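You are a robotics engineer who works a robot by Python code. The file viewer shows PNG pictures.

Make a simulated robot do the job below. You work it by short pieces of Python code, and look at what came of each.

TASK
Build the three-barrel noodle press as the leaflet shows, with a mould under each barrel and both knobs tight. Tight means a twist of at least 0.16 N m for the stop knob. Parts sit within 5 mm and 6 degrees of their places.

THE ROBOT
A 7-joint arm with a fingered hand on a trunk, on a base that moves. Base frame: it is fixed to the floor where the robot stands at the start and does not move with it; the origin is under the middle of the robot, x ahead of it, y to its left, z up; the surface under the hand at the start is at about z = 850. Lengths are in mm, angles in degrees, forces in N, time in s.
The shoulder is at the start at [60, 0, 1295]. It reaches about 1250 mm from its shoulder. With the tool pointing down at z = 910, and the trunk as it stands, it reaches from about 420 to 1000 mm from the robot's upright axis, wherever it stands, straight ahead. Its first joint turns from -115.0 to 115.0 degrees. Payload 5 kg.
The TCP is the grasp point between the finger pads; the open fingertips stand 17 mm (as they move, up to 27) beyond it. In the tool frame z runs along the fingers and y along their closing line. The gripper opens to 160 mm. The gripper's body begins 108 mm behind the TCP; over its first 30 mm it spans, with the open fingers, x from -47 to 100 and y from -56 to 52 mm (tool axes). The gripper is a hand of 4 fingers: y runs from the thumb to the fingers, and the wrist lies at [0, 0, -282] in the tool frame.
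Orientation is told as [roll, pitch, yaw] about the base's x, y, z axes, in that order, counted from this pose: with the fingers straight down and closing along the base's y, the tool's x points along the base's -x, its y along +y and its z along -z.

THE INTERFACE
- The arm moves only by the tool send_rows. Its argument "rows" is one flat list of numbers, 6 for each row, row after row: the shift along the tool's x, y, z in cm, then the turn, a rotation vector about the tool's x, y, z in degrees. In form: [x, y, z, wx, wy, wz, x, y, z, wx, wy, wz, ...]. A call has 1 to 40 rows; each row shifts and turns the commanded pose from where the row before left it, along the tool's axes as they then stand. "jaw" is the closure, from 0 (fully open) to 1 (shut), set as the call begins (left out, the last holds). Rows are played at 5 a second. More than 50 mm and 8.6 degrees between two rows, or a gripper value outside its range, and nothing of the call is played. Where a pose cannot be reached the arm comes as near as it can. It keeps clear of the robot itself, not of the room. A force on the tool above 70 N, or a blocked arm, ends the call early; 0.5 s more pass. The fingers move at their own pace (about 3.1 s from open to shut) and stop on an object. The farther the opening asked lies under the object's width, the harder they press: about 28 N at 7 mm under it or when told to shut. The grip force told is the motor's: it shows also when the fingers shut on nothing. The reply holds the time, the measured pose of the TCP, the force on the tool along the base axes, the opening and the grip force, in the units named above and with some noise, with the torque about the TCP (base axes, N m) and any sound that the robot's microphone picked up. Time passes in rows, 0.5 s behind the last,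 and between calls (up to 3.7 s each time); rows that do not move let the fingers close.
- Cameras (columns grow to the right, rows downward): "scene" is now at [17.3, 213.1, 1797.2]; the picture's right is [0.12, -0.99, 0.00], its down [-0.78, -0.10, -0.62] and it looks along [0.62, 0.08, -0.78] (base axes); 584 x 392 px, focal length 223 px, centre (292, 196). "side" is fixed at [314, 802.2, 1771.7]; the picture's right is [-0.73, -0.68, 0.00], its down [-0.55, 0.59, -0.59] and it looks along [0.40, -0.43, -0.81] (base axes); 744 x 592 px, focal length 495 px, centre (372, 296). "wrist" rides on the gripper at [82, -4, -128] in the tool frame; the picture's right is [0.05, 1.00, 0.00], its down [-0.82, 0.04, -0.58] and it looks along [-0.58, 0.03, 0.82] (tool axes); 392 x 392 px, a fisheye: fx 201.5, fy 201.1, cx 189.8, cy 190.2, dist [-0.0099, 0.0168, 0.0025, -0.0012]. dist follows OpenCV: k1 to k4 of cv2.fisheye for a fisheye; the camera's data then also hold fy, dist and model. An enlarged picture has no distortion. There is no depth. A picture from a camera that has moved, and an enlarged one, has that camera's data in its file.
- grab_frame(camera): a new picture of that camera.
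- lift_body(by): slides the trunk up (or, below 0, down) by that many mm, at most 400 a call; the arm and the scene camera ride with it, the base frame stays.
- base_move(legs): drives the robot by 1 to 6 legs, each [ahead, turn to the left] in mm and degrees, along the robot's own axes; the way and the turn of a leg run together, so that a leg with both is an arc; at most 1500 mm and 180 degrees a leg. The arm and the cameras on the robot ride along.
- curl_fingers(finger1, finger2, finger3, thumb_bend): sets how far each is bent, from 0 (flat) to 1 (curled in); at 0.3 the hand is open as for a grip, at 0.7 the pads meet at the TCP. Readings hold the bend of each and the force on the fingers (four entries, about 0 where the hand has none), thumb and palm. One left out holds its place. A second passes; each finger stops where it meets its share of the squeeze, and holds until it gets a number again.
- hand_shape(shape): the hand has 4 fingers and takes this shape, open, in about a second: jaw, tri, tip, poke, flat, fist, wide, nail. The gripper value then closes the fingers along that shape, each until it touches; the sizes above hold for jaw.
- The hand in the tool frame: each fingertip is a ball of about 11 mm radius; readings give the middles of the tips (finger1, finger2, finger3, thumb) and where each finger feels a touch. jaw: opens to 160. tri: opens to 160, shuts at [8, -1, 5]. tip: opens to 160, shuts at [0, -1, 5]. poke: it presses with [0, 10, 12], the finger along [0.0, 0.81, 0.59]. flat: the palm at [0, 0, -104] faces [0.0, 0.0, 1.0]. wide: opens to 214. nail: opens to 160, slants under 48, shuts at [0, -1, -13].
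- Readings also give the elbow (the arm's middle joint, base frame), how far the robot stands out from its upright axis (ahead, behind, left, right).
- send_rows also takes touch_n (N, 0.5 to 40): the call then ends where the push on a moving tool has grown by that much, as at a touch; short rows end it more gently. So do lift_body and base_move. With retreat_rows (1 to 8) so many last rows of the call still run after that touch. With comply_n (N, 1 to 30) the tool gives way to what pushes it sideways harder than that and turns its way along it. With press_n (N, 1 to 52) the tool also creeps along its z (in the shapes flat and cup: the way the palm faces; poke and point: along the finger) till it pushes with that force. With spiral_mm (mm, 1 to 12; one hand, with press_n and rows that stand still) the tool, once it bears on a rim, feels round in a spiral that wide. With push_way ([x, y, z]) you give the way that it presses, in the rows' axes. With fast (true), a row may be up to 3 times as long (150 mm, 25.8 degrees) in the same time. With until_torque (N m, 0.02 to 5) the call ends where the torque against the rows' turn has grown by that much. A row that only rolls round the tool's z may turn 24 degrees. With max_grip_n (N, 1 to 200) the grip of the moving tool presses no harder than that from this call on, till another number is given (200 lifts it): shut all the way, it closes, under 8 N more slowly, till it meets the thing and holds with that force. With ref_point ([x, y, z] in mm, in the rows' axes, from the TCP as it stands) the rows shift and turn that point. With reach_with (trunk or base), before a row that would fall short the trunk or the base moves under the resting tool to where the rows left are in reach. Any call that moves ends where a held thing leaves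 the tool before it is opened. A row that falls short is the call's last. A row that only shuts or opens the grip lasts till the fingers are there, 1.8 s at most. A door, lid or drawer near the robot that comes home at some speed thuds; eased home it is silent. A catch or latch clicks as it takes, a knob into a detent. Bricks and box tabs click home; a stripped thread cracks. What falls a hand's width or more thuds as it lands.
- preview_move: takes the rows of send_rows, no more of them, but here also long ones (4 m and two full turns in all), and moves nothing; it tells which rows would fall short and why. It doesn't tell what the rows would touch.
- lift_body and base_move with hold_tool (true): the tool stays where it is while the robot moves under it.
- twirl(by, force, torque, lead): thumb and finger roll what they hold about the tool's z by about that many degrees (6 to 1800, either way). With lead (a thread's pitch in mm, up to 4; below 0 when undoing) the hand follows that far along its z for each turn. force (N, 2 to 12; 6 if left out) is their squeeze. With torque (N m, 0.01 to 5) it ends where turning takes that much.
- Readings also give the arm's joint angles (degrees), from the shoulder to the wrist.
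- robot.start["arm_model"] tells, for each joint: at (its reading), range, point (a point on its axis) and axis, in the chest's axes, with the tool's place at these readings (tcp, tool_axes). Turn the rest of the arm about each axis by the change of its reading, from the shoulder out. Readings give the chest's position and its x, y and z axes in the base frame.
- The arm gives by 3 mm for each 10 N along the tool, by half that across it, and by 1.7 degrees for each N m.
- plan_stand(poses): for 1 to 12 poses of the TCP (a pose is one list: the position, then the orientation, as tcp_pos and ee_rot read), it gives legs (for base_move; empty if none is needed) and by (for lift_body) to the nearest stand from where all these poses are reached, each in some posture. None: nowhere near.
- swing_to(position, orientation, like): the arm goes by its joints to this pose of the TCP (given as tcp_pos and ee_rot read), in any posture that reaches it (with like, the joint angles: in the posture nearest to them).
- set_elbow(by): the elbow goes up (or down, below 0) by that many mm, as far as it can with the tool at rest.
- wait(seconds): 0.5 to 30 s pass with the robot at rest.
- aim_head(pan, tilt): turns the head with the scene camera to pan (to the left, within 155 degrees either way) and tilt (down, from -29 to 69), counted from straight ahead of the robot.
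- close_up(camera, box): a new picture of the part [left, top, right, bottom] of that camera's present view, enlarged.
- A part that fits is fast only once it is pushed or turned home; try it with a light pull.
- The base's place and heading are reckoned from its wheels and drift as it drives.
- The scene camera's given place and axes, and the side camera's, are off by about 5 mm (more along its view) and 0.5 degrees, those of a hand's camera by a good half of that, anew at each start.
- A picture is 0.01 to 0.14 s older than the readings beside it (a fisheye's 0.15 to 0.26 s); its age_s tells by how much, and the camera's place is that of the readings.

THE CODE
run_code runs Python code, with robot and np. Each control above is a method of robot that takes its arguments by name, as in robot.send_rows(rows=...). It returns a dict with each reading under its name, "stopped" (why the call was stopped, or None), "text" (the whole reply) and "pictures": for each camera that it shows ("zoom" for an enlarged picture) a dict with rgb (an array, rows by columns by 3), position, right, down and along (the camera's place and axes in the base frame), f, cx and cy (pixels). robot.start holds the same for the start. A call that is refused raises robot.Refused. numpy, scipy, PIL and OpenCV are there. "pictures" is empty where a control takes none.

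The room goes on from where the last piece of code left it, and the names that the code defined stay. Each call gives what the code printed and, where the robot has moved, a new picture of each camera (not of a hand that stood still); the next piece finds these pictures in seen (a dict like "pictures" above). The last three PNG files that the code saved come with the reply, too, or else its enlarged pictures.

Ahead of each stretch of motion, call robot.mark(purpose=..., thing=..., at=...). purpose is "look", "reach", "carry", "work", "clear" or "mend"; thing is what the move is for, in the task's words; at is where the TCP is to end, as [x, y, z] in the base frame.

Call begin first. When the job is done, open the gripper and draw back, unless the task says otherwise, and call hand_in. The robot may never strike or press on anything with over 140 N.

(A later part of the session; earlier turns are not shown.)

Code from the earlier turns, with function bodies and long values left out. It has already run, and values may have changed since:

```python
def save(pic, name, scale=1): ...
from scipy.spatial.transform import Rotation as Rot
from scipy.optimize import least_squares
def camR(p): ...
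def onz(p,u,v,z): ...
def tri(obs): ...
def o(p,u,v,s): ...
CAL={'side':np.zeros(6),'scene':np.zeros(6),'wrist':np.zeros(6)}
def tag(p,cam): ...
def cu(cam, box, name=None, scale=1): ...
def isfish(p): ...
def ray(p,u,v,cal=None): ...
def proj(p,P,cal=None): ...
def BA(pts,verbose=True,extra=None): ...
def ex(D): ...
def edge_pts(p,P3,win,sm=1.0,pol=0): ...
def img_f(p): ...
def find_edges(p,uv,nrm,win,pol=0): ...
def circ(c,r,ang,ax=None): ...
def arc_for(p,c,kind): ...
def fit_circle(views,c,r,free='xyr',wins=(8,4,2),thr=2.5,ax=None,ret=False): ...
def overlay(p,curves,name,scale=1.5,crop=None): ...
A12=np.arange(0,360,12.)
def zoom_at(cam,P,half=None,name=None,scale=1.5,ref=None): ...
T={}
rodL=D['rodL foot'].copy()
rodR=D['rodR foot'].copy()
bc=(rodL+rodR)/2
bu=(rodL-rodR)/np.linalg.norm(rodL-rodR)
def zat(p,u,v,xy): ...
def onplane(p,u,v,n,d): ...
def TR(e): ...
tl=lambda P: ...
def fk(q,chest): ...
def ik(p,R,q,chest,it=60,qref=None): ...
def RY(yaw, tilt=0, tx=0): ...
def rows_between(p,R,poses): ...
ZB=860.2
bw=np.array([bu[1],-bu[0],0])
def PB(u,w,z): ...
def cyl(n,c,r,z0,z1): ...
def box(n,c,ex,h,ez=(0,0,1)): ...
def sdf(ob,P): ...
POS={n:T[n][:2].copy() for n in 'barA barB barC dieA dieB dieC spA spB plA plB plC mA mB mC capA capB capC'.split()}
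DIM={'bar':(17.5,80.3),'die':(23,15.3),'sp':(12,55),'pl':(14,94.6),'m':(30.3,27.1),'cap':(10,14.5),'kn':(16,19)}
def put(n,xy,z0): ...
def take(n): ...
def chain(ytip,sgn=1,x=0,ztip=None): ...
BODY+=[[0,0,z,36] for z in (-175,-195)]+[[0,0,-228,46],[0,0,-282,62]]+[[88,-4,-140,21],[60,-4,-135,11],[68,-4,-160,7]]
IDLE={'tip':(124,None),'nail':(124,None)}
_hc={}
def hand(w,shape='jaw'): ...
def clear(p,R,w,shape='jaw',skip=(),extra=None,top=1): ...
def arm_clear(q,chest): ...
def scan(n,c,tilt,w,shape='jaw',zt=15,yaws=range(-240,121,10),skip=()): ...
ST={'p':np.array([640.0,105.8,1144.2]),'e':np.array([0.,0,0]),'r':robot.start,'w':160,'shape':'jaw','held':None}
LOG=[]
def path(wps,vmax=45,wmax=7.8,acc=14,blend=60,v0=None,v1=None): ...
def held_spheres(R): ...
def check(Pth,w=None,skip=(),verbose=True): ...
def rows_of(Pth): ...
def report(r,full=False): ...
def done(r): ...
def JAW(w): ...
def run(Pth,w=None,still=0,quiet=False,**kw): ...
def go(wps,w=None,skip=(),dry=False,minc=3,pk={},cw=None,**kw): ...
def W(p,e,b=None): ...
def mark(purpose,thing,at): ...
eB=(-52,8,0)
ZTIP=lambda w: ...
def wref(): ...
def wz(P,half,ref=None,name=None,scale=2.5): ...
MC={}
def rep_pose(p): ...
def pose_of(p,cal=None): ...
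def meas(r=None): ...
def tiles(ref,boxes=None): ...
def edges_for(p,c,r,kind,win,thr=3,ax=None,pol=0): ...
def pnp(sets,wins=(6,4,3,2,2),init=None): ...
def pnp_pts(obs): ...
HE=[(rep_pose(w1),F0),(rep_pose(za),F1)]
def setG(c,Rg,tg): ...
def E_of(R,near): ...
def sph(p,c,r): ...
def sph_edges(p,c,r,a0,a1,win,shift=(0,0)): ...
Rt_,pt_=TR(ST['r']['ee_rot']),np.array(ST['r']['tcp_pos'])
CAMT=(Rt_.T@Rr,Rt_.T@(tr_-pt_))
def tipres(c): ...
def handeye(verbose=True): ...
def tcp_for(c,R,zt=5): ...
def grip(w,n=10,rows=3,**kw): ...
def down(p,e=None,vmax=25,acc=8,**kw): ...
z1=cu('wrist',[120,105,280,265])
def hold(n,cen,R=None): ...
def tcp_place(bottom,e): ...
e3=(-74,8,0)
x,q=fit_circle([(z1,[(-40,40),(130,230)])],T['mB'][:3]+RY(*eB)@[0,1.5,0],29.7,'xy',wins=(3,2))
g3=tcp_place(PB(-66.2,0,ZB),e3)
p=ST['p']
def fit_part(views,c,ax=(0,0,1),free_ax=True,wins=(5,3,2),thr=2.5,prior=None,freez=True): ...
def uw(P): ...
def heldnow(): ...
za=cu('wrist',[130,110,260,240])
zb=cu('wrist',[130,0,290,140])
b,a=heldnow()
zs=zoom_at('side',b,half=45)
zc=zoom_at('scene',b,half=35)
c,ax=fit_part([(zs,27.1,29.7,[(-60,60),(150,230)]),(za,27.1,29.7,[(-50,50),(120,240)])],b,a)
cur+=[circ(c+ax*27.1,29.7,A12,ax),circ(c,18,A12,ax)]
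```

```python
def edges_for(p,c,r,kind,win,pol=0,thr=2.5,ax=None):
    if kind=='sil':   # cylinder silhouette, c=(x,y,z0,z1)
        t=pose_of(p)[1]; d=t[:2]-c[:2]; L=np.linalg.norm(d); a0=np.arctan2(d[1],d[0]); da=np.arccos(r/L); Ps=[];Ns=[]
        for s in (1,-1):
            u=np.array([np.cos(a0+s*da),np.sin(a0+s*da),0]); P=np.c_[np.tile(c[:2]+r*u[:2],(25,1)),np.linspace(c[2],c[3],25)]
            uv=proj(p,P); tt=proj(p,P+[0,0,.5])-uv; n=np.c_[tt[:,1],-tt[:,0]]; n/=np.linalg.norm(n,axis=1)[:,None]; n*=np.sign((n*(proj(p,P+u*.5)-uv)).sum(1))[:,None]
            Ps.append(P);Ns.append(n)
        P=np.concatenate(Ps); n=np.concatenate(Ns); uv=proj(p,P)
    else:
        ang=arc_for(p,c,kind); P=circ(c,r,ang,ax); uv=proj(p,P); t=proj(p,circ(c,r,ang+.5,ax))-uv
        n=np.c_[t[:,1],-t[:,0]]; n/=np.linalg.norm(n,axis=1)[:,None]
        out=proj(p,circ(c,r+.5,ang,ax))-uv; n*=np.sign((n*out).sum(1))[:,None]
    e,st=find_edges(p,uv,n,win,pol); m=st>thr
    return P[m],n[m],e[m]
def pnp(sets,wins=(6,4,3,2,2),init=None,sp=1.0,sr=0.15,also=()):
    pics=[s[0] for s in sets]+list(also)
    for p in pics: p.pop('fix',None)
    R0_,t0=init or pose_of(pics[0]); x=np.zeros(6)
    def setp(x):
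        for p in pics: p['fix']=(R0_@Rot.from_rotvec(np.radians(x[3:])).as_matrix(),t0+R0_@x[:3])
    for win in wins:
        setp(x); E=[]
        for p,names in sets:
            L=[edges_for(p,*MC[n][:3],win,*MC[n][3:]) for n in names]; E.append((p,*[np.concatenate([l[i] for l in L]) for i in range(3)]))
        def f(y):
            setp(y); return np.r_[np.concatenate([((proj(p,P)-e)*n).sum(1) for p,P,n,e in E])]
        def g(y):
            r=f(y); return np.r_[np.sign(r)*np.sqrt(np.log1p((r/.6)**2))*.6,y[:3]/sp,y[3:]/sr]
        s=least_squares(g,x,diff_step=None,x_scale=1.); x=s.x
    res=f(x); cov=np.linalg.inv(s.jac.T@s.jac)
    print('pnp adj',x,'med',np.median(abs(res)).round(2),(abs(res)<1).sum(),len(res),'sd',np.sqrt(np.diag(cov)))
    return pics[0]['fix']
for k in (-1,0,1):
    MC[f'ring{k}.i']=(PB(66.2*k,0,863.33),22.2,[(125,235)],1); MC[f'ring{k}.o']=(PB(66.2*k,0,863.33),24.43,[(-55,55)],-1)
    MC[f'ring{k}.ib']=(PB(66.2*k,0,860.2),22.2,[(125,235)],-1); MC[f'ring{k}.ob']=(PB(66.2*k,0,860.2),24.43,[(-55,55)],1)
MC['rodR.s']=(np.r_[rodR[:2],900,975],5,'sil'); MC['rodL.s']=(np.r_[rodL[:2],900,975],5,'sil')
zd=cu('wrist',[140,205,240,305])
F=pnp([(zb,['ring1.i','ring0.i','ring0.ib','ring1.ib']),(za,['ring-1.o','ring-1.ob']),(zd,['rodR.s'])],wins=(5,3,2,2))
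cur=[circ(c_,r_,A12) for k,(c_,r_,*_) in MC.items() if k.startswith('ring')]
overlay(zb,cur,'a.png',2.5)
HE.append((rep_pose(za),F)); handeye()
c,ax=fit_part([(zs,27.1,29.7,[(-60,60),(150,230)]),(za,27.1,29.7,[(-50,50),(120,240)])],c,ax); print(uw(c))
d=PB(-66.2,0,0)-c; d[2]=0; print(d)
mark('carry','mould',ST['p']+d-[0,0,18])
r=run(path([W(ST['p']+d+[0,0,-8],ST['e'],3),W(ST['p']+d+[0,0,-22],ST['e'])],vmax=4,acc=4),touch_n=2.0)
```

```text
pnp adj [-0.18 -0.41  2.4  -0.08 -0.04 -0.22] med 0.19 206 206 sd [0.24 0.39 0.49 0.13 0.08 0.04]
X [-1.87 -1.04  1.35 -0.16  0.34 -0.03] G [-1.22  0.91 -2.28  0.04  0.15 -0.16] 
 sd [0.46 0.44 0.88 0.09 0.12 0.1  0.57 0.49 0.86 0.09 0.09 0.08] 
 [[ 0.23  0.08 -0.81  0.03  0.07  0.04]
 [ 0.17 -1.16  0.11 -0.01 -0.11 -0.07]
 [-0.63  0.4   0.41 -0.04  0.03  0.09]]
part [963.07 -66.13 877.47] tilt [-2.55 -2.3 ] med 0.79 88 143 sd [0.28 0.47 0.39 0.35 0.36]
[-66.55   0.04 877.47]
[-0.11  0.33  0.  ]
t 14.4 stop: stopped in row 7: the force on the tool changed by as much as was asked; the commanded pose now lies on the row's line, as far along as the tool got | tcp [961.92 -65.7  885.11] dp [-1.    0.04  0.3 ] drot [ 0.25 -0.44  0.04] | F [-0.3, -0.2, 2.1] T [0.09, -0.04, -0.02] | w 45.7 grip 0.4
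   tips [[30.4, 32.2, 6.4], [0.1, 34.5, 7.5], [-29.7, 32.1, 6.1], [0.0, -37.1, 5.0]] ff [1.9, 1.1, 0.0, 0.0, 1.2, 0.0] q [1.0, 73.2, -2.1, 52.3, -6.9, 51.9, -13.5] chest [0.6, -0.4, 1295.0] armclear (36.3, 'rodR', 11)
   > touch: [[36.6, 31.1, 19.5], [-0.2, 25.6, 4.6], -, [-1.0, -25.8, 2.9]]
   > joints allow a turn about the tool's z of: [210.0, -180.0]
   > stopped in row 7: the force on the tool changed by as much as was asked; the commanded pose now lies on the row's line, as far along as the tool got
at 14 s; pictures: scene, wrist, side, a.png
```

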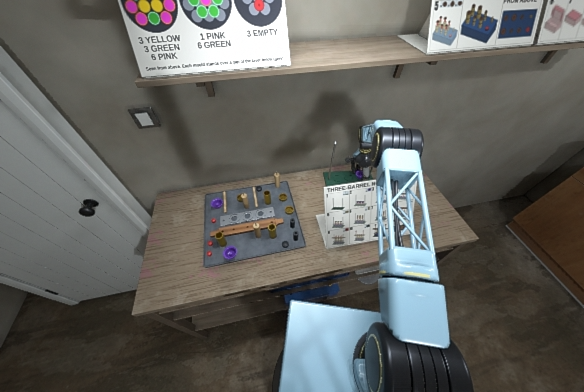

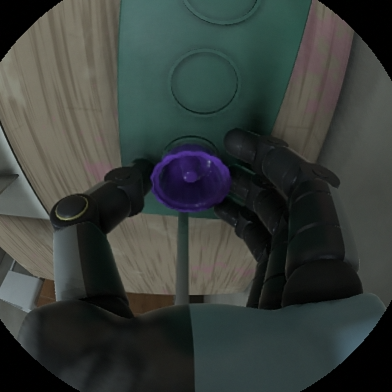

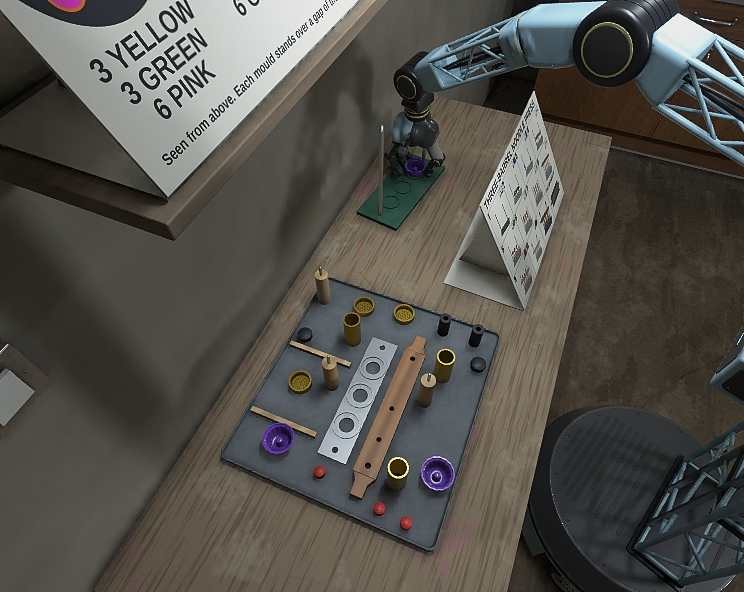

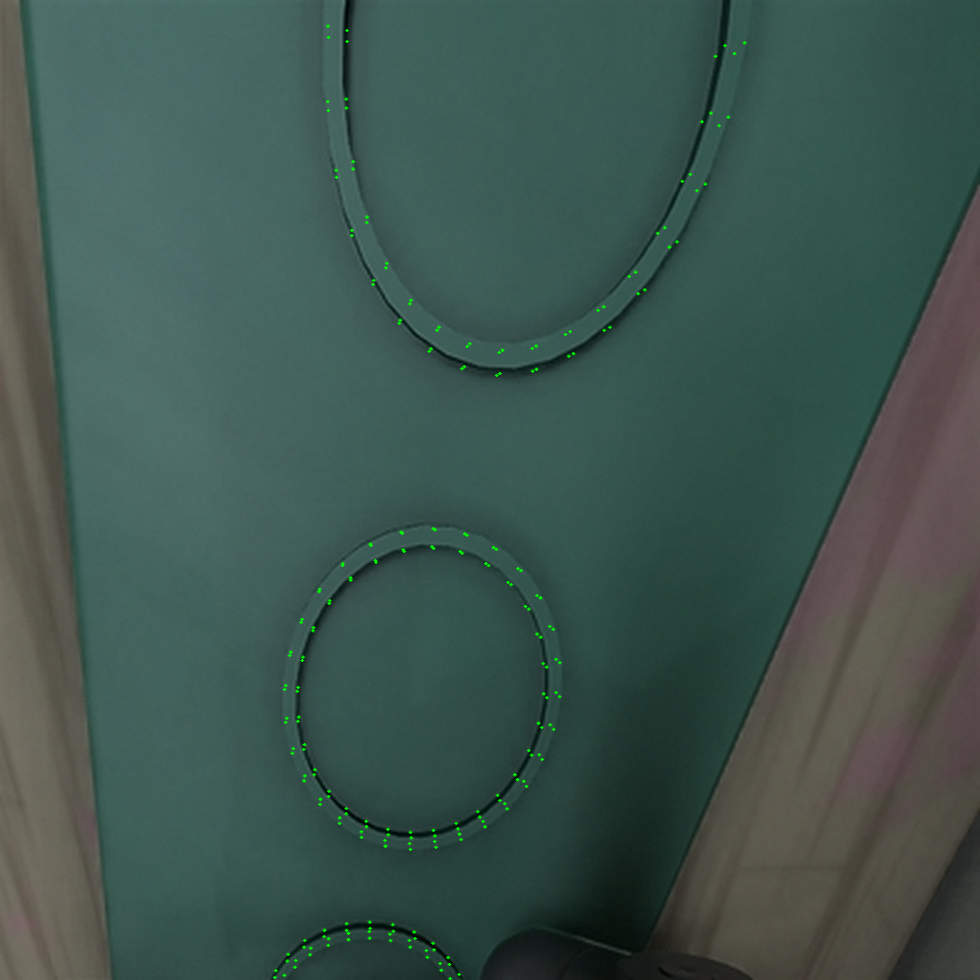

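```python
pm,Rm=meas(LOG[-2][2])
for n,u,v,x in [('f1 pip',225,217,43),('f1 dip',283,365,42),('th mid',836,300,16),('th dip',744,392,14)]:
    print(n,(onplane(zs,u/1.5,v/1.5,Rm[:,0],Rm[:,0]@pm+x)-pm)@Rm)
print(np.array(chain(32,1,30,6))[[0,6,10,12]])
```

```text
f1 pip [ 43.    60.93 -55.56]
f1 dip [ 42.    49.1  -15.88]
th mid [ 16.   -65.55 -56.58]
th dip [ 14.   -45.82 -19.68]
[[  30.     38.   -110.     13.5 ]
 [  30.     55.79  -51.38   12.5 ]
 [  30.     45.61  -10.78   11.5 ]
 [  30.     31.99    6.     11.  ]]
at 14 s; pictures: none, as the robot has not moved
```

```python
def chain(ytip,sgn=1,x=0,ztip=None):
    th=sgn<0; zt=ztip if ztip is not None else (4.2 if th else 6)
    P=np.array([[40,-108],[(65+(ytip-37)*0.1) if th else 61+(ytip-32)*0.21,-56+(zt-6)*.3],[ytip+(11-(ytip-37)*0.31 if th else 17-(ytip-32)*0.356),zt-22],[ytip,zt]])
    out=[]
    for i,n in enumerate((5,4,2)):
        for t in np.arange(n)/n:
            y,z=P[i]*(1-t)+P[i+1]*t; out.append([x,sgn*y,z,(13.5,14,12.5)[i]+(2 if th else 0)])
    out.append([x,sgn*ytip,zt,13 if th else 11])
    out+=[[x+s*5.5,sgn*(ytip-1),zt+11.5,2] for s in (1,-1)]
    return out
def hand(w,shape='jaw'):
    key=(round(w,1),shape)
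    if key not in _hc:
        y=w/2+10.3; S=list(BODY)+chain(y,1,0)+chain(y+3,-1,0)
        for x in (30,-30):
            S+=chain(y,1,x) if shape=='jaw' or (shape=='tri' and x==30) else chain(IDLE['tip'][0],1,x,IDLE['tip'][1])
        _hc[key]=np.array(S,float)
    return _hc[key]
_hc.clear(); IDLE['tip']=(124,-15)
def release(w,xy,z0,rows=2,lift=0):
    n=ST['hn']; put(n,xy,z0); ST['held']=None
    return run([np.r_[ST['p']+[0,0,lift*(i+1)/rows],ST['e']] for i in range(rows)],w=w,quiet=True)
def scan(n,c,tilt,w,shape='jaw',yaws=range(-120,121,10),skip=()):
    s=''
    for y in yaws:
        R=RY(y,tilt); m=min(clear(tcp_for(np.array(c)+[0,0,dz],R),R,w,shape,skip=(n,n+'pin','table','base')+tuple(skip)) for dz in (0,15,35,60))
        s+=f'{y}:{m[0]:.0f}{m[1] if m[0]<8 else ""} '
    print(n,tilt,shape,s)
setG(*handeye(False))
put('mB',PB(-66.2,0,0),ZB)
scan('mC',np.r_[POS['mC'],875],0,72); scan('ring0',PB(0,0,883),0,68); scan('mA',np.r_[POS['mA'],875],8,72,yaws=range(40,131,5)); scan('ring1',PB(66.2,0,883),8,68,yaws=range(60,121,5))
```

```text
mC 0 jaw -120:-4stick2 -110:-4stick2 -100:0stick2 -90:-4stick2 -80:-2stick2 -70:-4stick2 -60:3stick2 -50:6stick2 -40:0stick2 -30:-3stick2 -20:-3stick2 -10:-3stick2 0:-2stick2 10:-1stick2 20:-0stick2 30:-0stick2 40:-2stick2 50:-3stick2 60:-3stick2 70:-3stick2 80:0stick2 90:6stick2 100:3stick2 110:-4stick2 120:-2stick2 
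ring0 0 jaw -120:-16mB -110:-13mB -100:-4mB -90:6mB -80:4rodL -70:10 -60:22 -50:17 -40:9 -30:1mB -20:-7mB -10:-15mB 0:-16mB 10:-16mB 20:-16mB 30:-16mB 40:-10mB 50:-2mB 60:6mB 70:14 80:20 90:9 100:4rodR 110:9 120:-1mB 
mA 8 jaw 40:0rim1 45:0rim1 50:1rim1 55:3rim1 60:3rim1 65:3rim1 70:3rim1 75:3rim1 80:3rim1 85:4rim1 90:4rim1 95:5rim1 100:5rim1 105:5rim1 110:4rim1 115:0barC 120:-5barC 125:-9barC 130:-14barC 
ring1 8 jaw 60:-2rodL 65:2rodL 70:7rodL 75:10 80:12 85:13 90:14 95:15 100:15 105:15 110:15 115:14 120:12
at 14 s; pictures: none, as the robot has not moved
```

```python
eC=(-50,8,0); gC=tcp_for(np.r_[POS['mC'],875],RY(*eC))
for w_ in (72,58,44): print(w_,clear(gC,RY(*eC),w_,skip=('mC',),top=3))
mark('clear','mould',ST['p']+[0,0,60])
release(70,PB(-66.2,0,0),ZB,rows=2,lift=1)
p=ST['p']; mark('reach','mould',gC)
r=go([W(p+[0,0,70],e3,35),W(PB(-35,-112,985),e3,80),W(PB(270,-125,1030),(-62,8,0),160),W(gC+[0,0,150],eC,110),W(gC,eC)],w=70,skip=('base','table'),minc=2,pk=dict(v1=6))
```

```text
72 [(3.5, 'table', [36.0, 45.0, 18.0]), (5.8, 'stick2', [0.0, -49.0, 4.0]), (11.1, 'rim2', [30.0, 46.0, 6.0])]
58 [(3.5, 'table', [36.0, 38.0, 18.0]), (7.8, 'stick2', [0.0, -42.0, 4.0]), (13.0, 'rim2', [30.0, 39.0, 6.0])]
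44 [(3.5, 'table', [36.0, 31.0, 18.0]), (6.3, 'stick2', [-36.0, 31.0, 18.0]), (15.0, 'rim2', [30.0, 32.0, 6.0])]
rows 27 hand [(2.9, 'mB', 0, [0.0, 45.0, 6.0]), (4.5, 'mC', 25, [0.0, 45.0, 6.0]), (13.9, 'rodR', 1, [-38.0, -0.0, -120.0]), (21.9, 'leafback', 6, [0.0, -66.0, -57.0])] arm (41.8, 'rodR', 11) q_end [-51.  79.   2.  41. -11.  62.  16.] j7 -14 16 ikerr 0.0001
t 21.9 stop: None | tcp [660.1  688.43 879.35] dp [-2.88  1.64 -0.6 ] drot [-0.12  0.02 -0.16] | F [-1.1, 0.2, 0.1] T [0.0, 0.02, 0.02] | w 69.9 grip 0.1
   tips [[29.7, 44.3, 5.4], [-0.5, 46.0, 6.9], [-29.4, 44.8, 5.5], [-0.3, -47.5, 5.2]] ff [0.0, 0.0, 0.0, 0.0, 0.0, 0.1] q [-50.6, 78.4, 1.8, 41.4, -11.0, 62.2, 16.4] chest [0.6, -0.0, 1295.0] armclear (114.7, 'wall', 11)
   > joints allow a turn about the tool's z of: [170.0, -200.0]
at 22 s; pictures: scene, wrist, side
```

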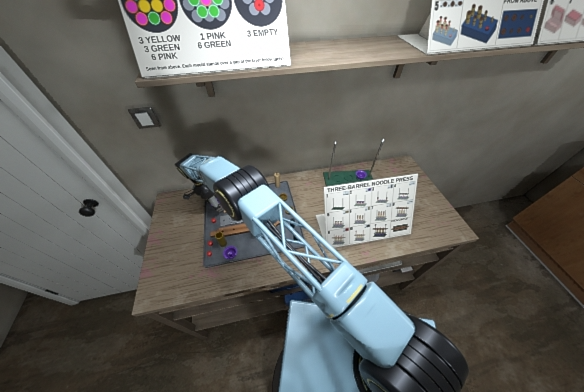

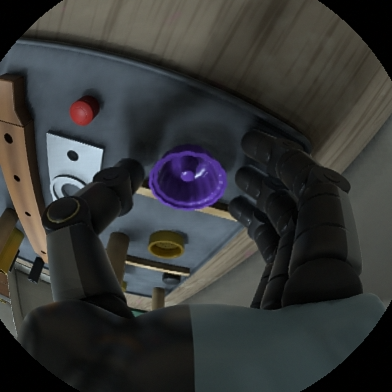

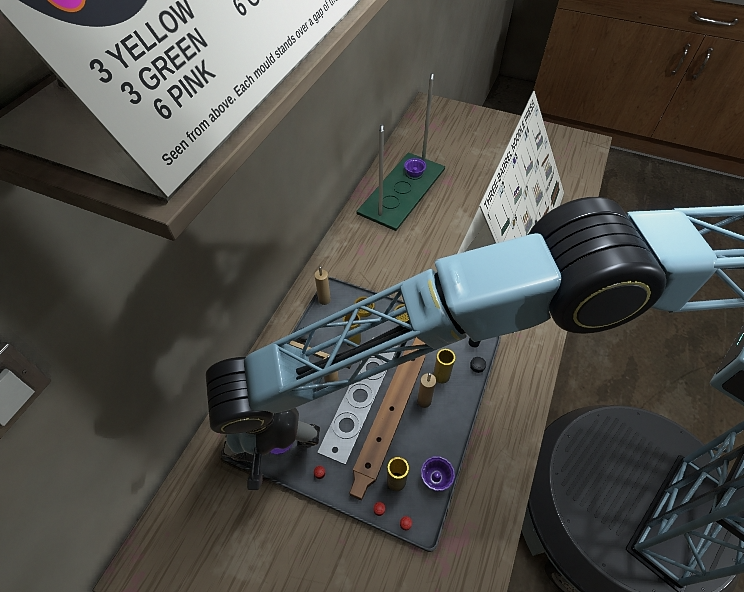

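```python
za=cu('wrist',[40,70,150,210]); zb=cu('wrist',[130,135,250,275])
F=pnp([(za,['capC.o','capC.b','plate.pl holeL']),(zb,['dieC.i','dieC.o','mC.o'])],wins=(5,3,2,2))
def allc(): return [circ(v[0],v[1],A12) for k,v in MC.items() if not(isinstance(v[2],str) and v[2]=='sil')]
overlay(za,allc(),'a.png',2.5); overlay(zb,allc(),'b.png',2.5)
HE.append((rep_pose(za),F)); handeye()
zs=zoom_at('side',PB(-66,0,875),half=40)
c,ax=fit_part([(zs,27.1,29.7,'all')],PB(-66.2,0,ZB),freez=False); print(uw(c))
overlay(zs,[circ(c+ax*27.1,29.7,A12,ax)],'c.png',1.5)
```

```text
pnp adj [ 2.1  -0.5  -0.35  0.07 -0.22 -0.24] med 0.23 413 458 sd [0.21 0.14 0.1  0.03 0.06 0.04]
X [-1.95 -1.06  0.71 -0.16  0.34 -0.1 ] G [-0.73  1.17 -2.82  0.03  0.16 -0.21] 
 sd [0.4  0.44 0.88 0.08 0.1  0.08 0.58 0.5  0.78 0.05 0.07 0.06] 
 [[ 0.21  0.33 -0.81  0.07  0.05  0.04]
 [ 0.48 -0.35  0.07  0.02 -0.16 -0.07]
 [-0.69  0.84  0.29 -0.03 -0.02  0.09]
 [-0.14 -0.99  0.1  -0.14  0.23  0.03]]
part [963.82 -68.15 860.2 ] tilt [-0.23 -0.08] med 0.51 75 90 sd [0.24 0.23 0.   0.4  0.37]
[-68.68   0.37 860.2 ]
at 22 s; pictures: a.png, b.png, c.png
```

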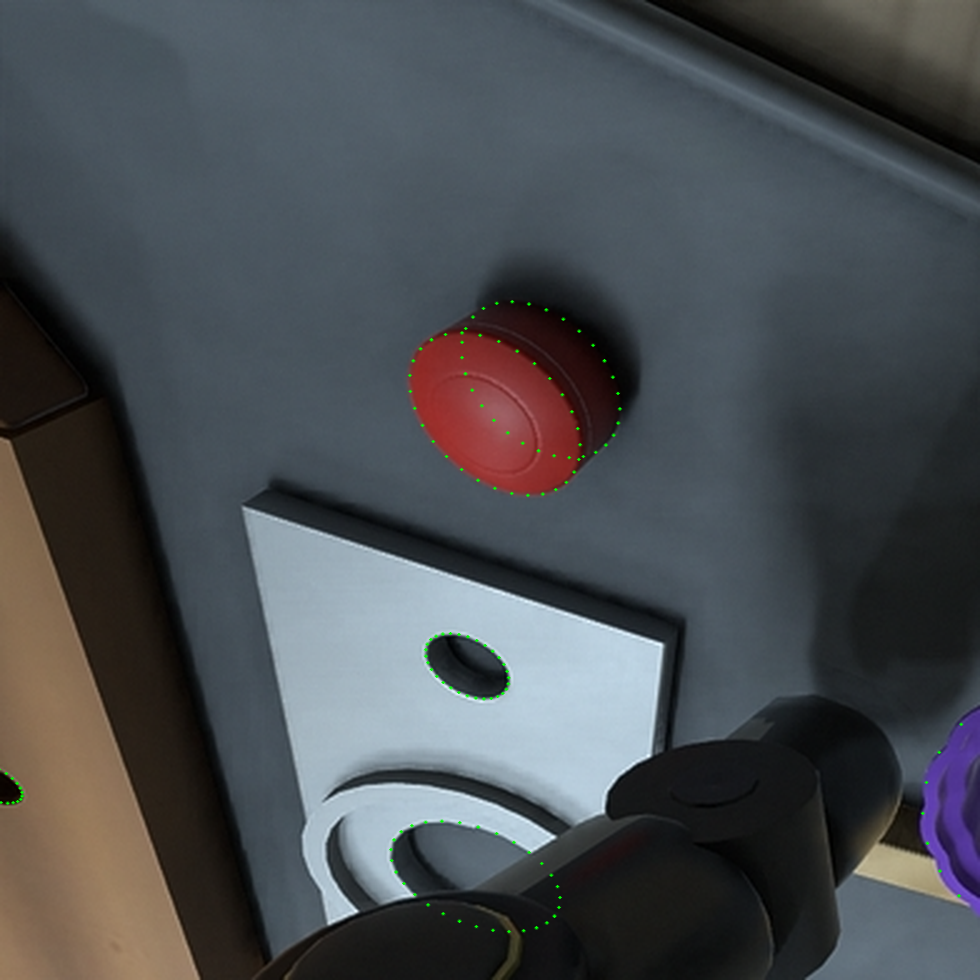

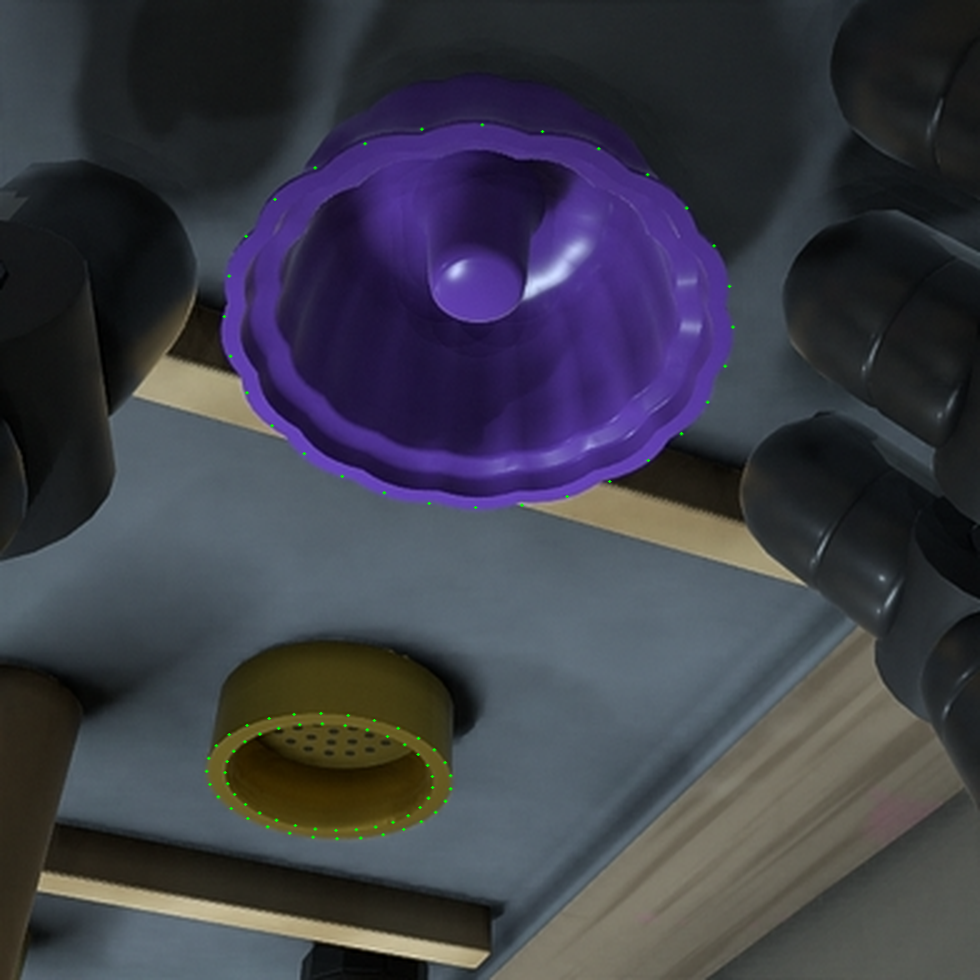

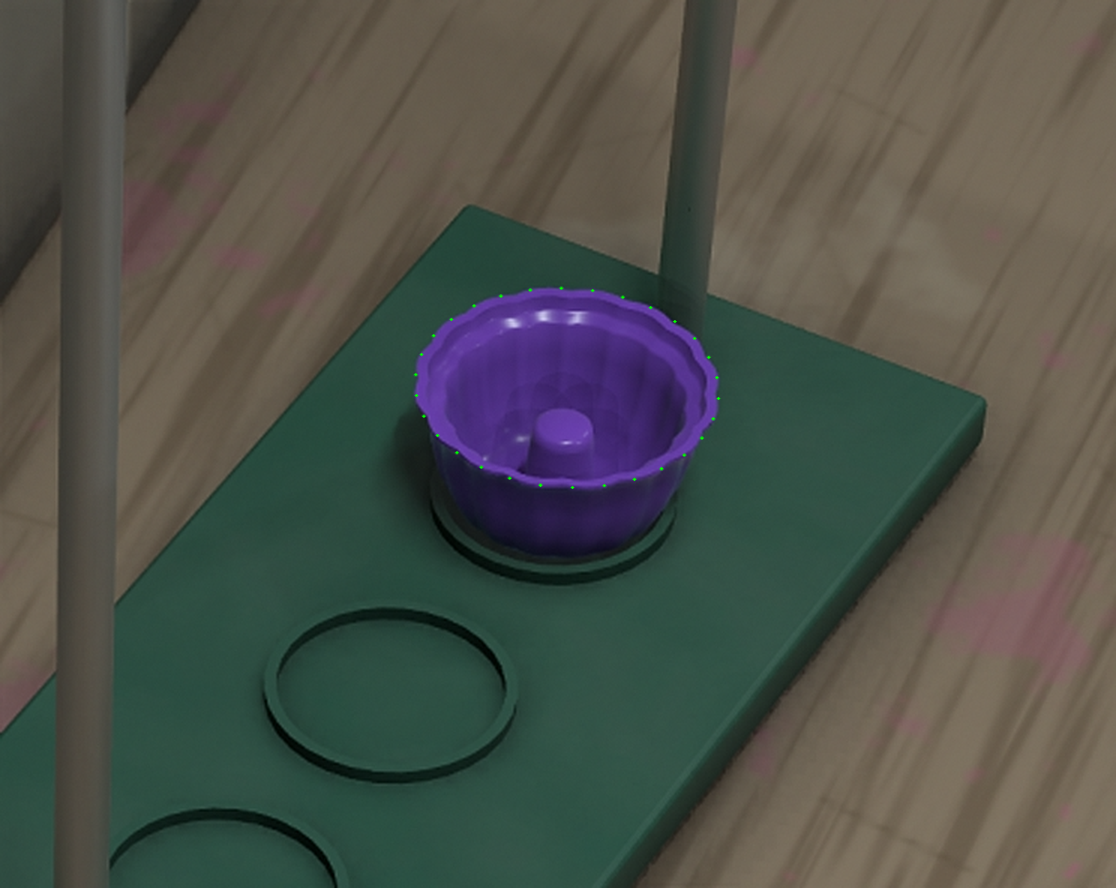

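```python
setG(*handeye(False))
def tool_from_cam(F):
    c=CAL['wrist']; Rc=CAMT[0]@Rot.from_rotvec(np.radians(c[3:])).as_matrix(); tc_=CAMT[1]+CAMT[0]@c[:3]
    R=F[0]@Rc.T; return F[1]-R@tc_,R
def rebase(p_true):
    ST['p']=np.array(p_true,float)
pt,Rt=tool_from_cam(F); print(pt,meas()[0],ST['p'],gC,E_of(Rt,ST['e']))
rebase(pt)
def close_at(g,w,n=10,rows=4):
    d=np.array(g)-ST['p']
    return run([np.r_[ST['p']+d*min(1,(i+1)/1),ST['e']] for i in range(rows)],w=w,max_grip_n=n)
r=close_at(gC,44,10)
z1=cu('wrist',[130,120,260,250])
x,q=fit_circle([(z1,[(-40,40),(130,230)])],T['mC'][:3],29.7,'xy',wins=(5,3,2)); print(x,q,T['mC'])
overlay(z1,[circ(x[:3],29.7,A12)],'a.png',2.5)
ST['w']=54
hold('mC',np.r_[x[:2],x[2]-27.1]); print(ST['hb'])
e2=(-58,8,0); g2=tcp_place(PB(0,0,ZB),e2); print(g2)
mark('carry','mould',g2)
p=ST['p']
r=go([W(p+[0,0,170],eC,90),W(PB(260,-135,1030),(-55,8,0),160),W(PB(0,-112,975),e2,90),W(g2+[0,0,60],e2,40),W(g2+[0,0,14],e2)],skip=('table','stick2'),minc=3)
```

```text
[662.1  690.06 879.36] [660.94 688.72 878.79] [663.82 687.08 879.39] [662.98 686.79 879.95] [-50.18   8.11   0.36]
t 23.1 stop: None | tcp [664.32 683.71 879.28] dp [ 1.34 -3.08 -0.67] drot [-0.04  0.08 -0.16] | F [-0.4, 0.2, 0.0] T [0.01, -0.01, -0.01] | w 46.3 grip 9.7
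   tips [[30.0, 29.3, 5.7], [0.4, 37.9, 6.9], [-30.0, 29.6, 4.8], [0.0, -33.4, 3.4]] ff [0.0, 5.6, 0.0, 0.0, 5.5, 0.0] q [-50.4, 78.2, 1.8, 42.0, -11.0, 61.8, 16.2] chest [0.7, 0.1, 1295.0] armclear (114.4, 'wall', 11)
   > mean force: [0.24, 0.05, -0.08]
   > touch: [-, [-1.0, 30.5, 3.5], -, [2.2, -25.0, 1.3]]
   > joints allow a turn about the tool's z of: [170.0, -200.0]
[665.45 687.15 879.28  29.7 ] (0.75, 37, 60) [663.04 685.93 879.28  29.7 ]
[ 5.66  3.12 26.57]
[948.08  -4.2  887.3 ]
rows 26 hand [(7.2, 'mB', 25, [-11.0, -10.0, 19.0]), (15.1, 'rim2', 0, [30.0, 37.0, 6.0]), (23.8, 'leafback', 19, [0.0, -65.0, -57.0]), (33.2, 'rodL', 23, [38.0, 44.0, -155.0])] arm (38.2, 'rodL', 13) q_end [ -1.  69.   1.  60. -11.  48. -23.] j7 -23 16 ikerr 0.0001
t 28.9 stop: None | tcp [947.16  -5.24 901.23] dp [-0.92 -1.04 -0.07] drot [-0.03 -0.11  0.22] | F [-0.7, 0.0, 0.1] T [0.01, 0.01, -0.02] | w 45.4 grip 3.3
   tips [[29.7, 31.4, 6.1], [0.4, 35.7, 7.2], [-30.9, 31.6, 6.4], [0.0, -35.9, 3.9]] ff [0.0, 2.7, 0.1, 0.0, 2.6, 0.0] q [-1.2, 68.5, 1.3, 60.1, -11.0, 47.6, -23.6] chest [0.7, -0.2, 1295.0] armclear (41.9, 'rodL', 13)
   > touch: [-, [-0.3, 27.5, 5.6], -, [1.8, -27.4, 0.0]]
   > joints allow a turn about the tool's z of: [230.0, -170.0]
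at 29 s; pictures: scene, wrist, side, a.png
```

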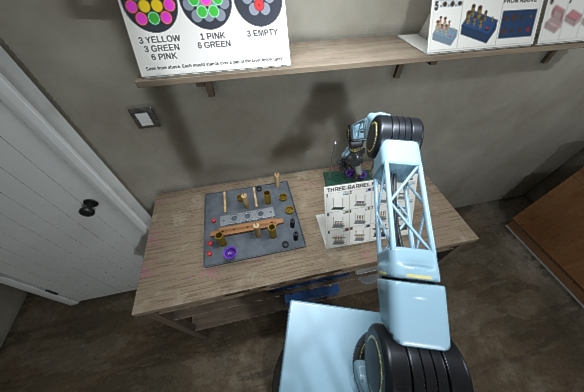

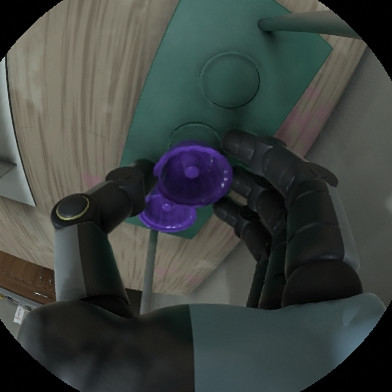

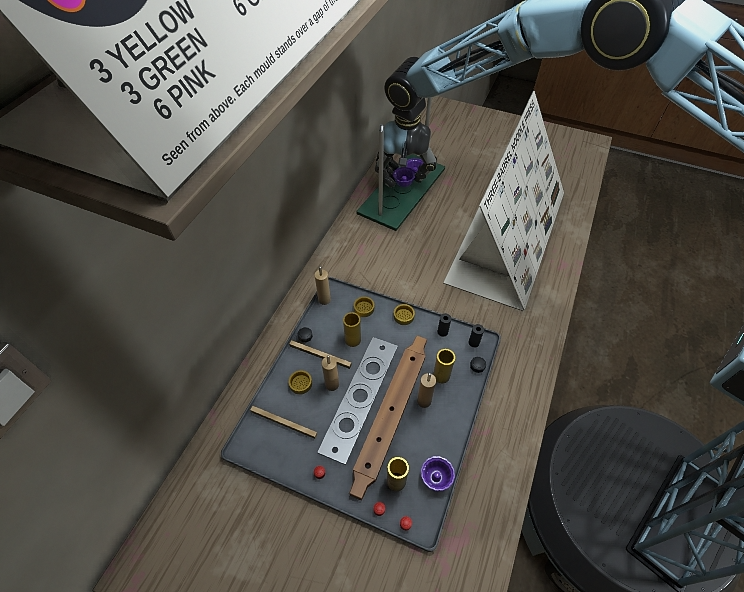

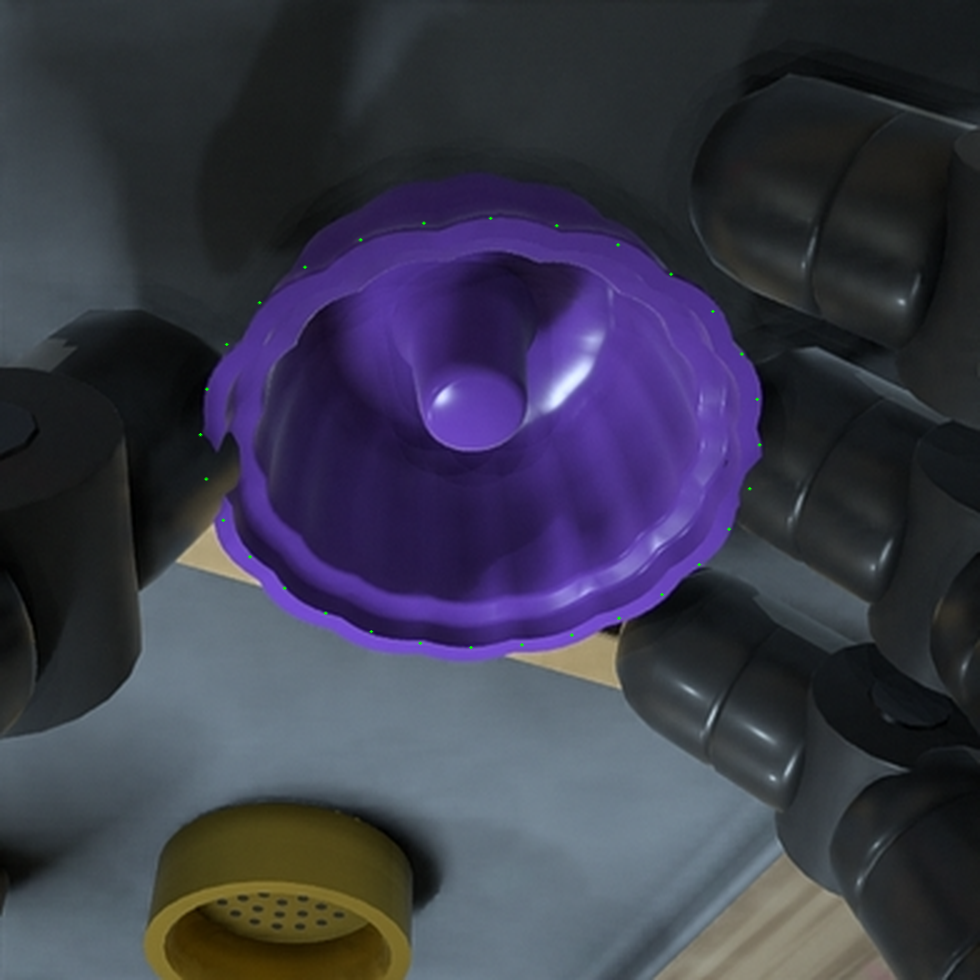

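```python
def now():
    p=wref(); return tool_from_cam(pose_of(p))
print('end of move',meas()[0],'now',now()[0],'cmd',ST['p'], wref()['age_s'])
za=cu('wrist',[130,110,260,240]); zb=cu('wrist',[170,0,320,140]); zd=cu('wrist',[120,225,200,305])
MC['rodL.lo']=(np.r_[rodL[:2],868,940],5,'sil')
F=pnp([(zb,['ring1.i','ring1.ib','rodL.lo']),(za,['ring0.o','ring0.ob']),(zd,['rodR.s'])],wins=(6,4,3,2,2))
print('pnp tool',tool_from_cam(F)[0])
b,a=heldnow()
zs=zoom_at('side',b,half=45); zc=zoom_at('scene',b,half=35)
c,ax=fit_part([(zs,27.1,29.7,[(-60,60),(150,230)]),(za,27.1,29.7,[(-50,50),(120,240)]),(zs,0,18.5,[(-30,30)])],b,a,wins=(8,5,3,2)); print(uw(c),uw(b))
cur=allc()+[circ(c+ax*27.1,29.7,A12,ax),circ(c,18.5,A12,ax)]
overlay(za,cur,'a.png',2.5); overlay(zs,cur,'b.png',1.5); overlay(zb,cur,'c.png',2)
```

```text
end of move [947.16  -5.24 901.23] now [948.87  -6.   902.68] cmd [948.08  -4.2  901.3 ] 0.209
pnp adj [-0.03  0.54  1.07  0.01 -0.    0.08] med 0.25 240 240 sd [0.28 0.31 0.21 0.09 0.09 0.04]
pnp tool [949.5   -6.92 902.27]
part [945.36   2.92 883.26] tilt [-0.13 -1.57] med 0.88 86 153 sd [0.39 0.41 0.41 0.4  0.34]
[  4.65  -3.5  883.26] [ -0.85  -1.07 874.13]
at 29 s; pictures: a.png, b.png, c.png
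```

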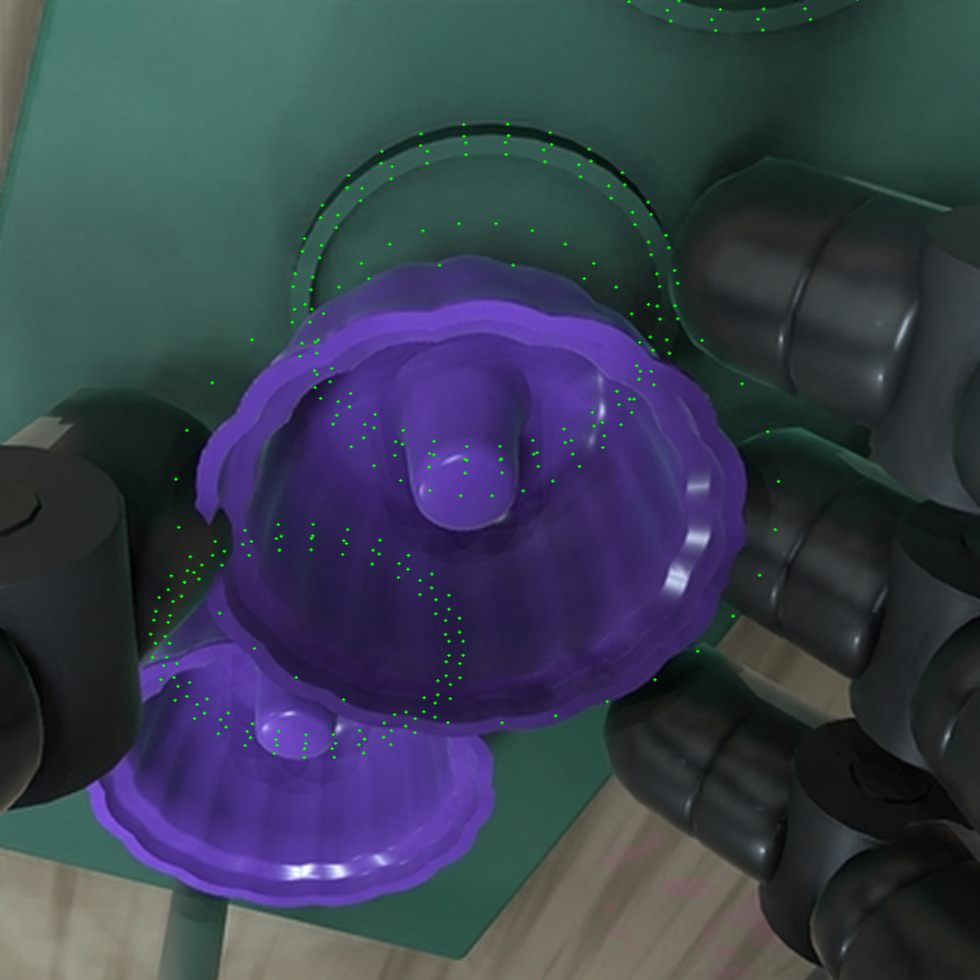

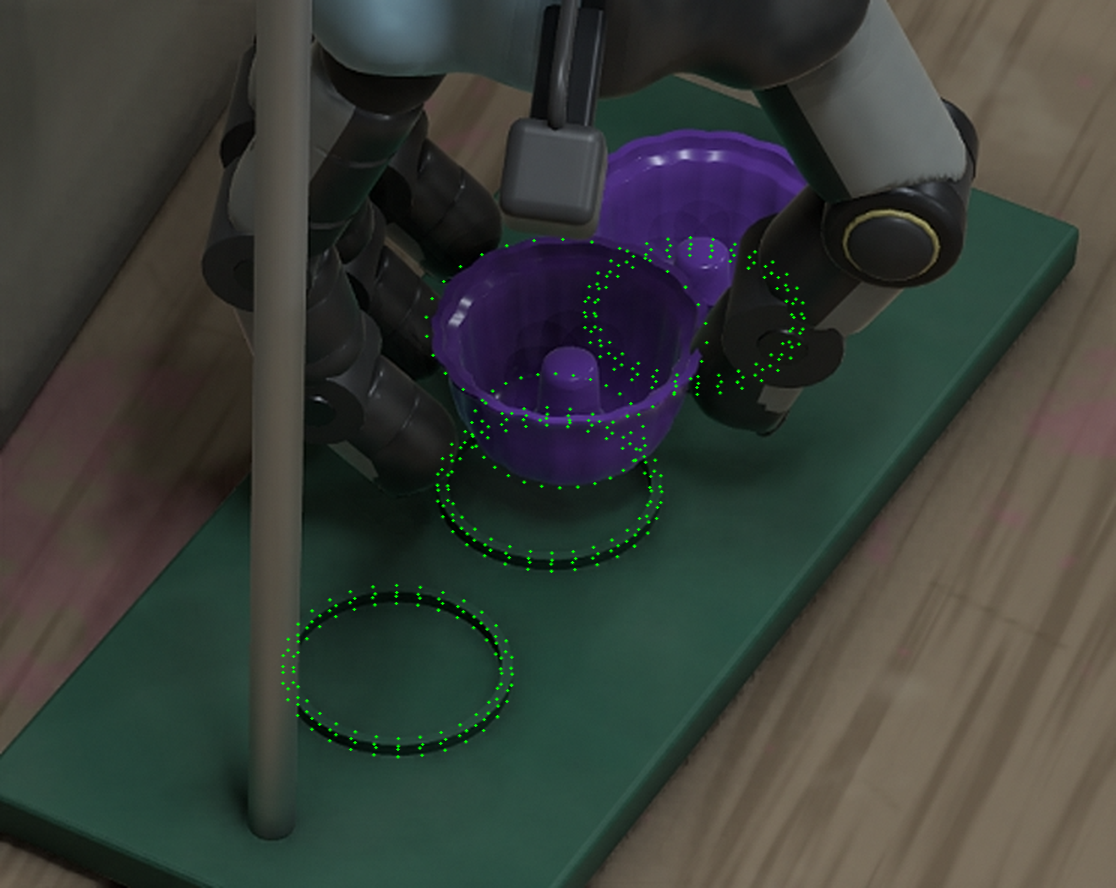

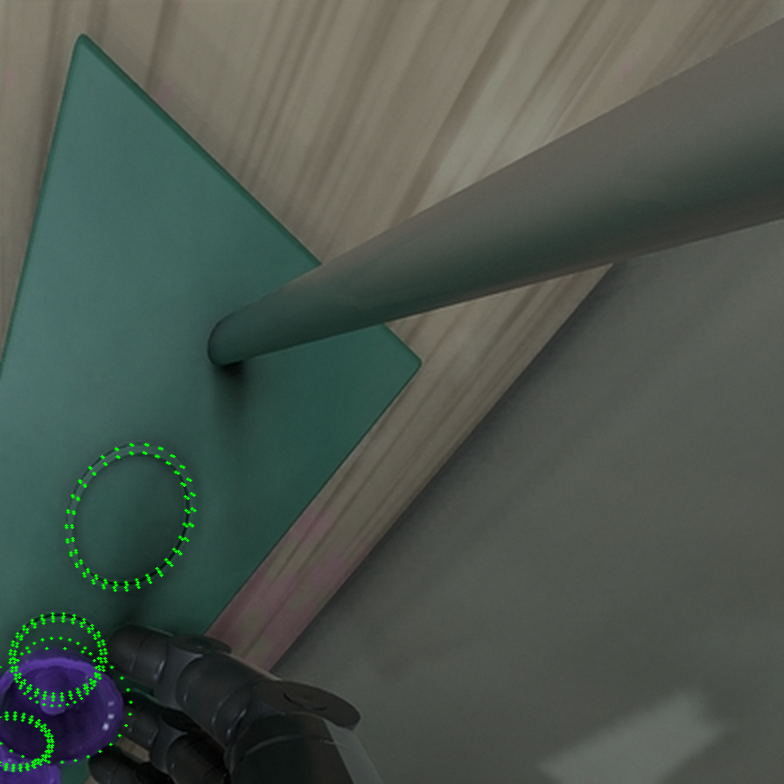

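```python
pw=ST['r']['pictures']['wrist']; print(pw['position'],wref()['position'],pw['along'].tolist(),wref()['along'].tolist())
Rt_,pt_=TR(ST['r']['ee_rot']),np.array(ST['r']['tcp_pos']); print('cam in tool by this reading',Rt_.T@(pw['position']-pt_), np.degrees(Rot.from_matrix((Rt_.T@rep_pose(pw)[0])@CAMT[0].T).as_rotvec()))
X_,e_=tri([o(za,464,491,2.5),o(zs,569,365,1.5)]); print(uw(X_),e_)
c0=X_.copy(); c0[2]=875
c,ax=fit_part([(zs,27.1,29.7,[(-60,60),(150,230)]),(za,27.1,29.7,[(-50,50),(120,240)]),(zs,0,18.5,[(-30,30)])],c0,a,wins=(3,2,2)); print(uw(c),uw(b))
cur=[circ(c+ax*27.1,29.7,A12,ax),circ(c,18.5,A12,ax)]
overlay(za,cur,'a.png',2.5); overlay(zs,cur,'b.png',1.5); overlay(zc,cur,'c.png',2)
```

```text
Traceback (most recent call last):
  File "code35", line 1, in <module>
    pw=ST['r']['pictures']['wrist']; print(pw['position'],wref()['position'],pw['along'].tolist(),wref()['along'].tolist())
       ~~~~~~~~~~~~~~~~~~~^^^^^^^^^
KeyError: 'wrist'
at 29 s; pictures: none, as the robot has not moved
```

```python
pw=seen['wrist']; print(pw['position'],wref()['position'],pw['along'].tolist(),wref()['along'].tolist())
Rt_,pt_=TR(ST['r']['ee_rot']),np.array(ST['r']['tcp_pos']); print('cam in tool by this reading',Rt_.T@(pw['position']-pt_), np.degrees(Rot.from_matrix((Rt_.T@rep_pose(pw)[0])@CAMT[0].T).as_rotvec()))
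X_,e_=tri([o(za,464,491,2.5),o(zs,569,365,1.5)]); print(uw(X_),e_)
c0=X_.copy(); c0[2]=875
c,ax=fit_part([(zs,27.1,29.7,[(-60,60),(150,230)]),(za,27.1,29.7,[(-50,50),(120,240)]),(zs,0,18.5,[(-30,30)])],c0,a,wins=(3,2,2)); print(uw(c),uw(b))
cur=[circ(c+ax*27.1,29.7,A12,ax),circ(c,18.5,A12,ax)]
overlay(za,cur,'a.png',2.5); overlay(zs,cur,'b.png',1.5); overlay(zc,cur,'c.png',2)
```

```text
[ 894.4   74.4 1021. ] [ 894.4   74.4 1021. ] [0.3941, -0.5634, -0.7261] [0.3941, -0.5634, -0.7261]
cam in tool by this reading [  79.17   -2.84 -128.72] [ 0.06 -0.07  0.11]
[ -4.07  -1.06 893.77] [0.2, 0.2]
part [950.19  -3.71 876.34] tilt [-0.21 -1.18] med 0.8 101 164 sd [0.37 0.41 0.4  0.37 0.36]
[ -2.82  -0.09 876.34] [ -0.85  -1.07 874.13]
at 29 s; pictures: a.png, b.png, c.png
```

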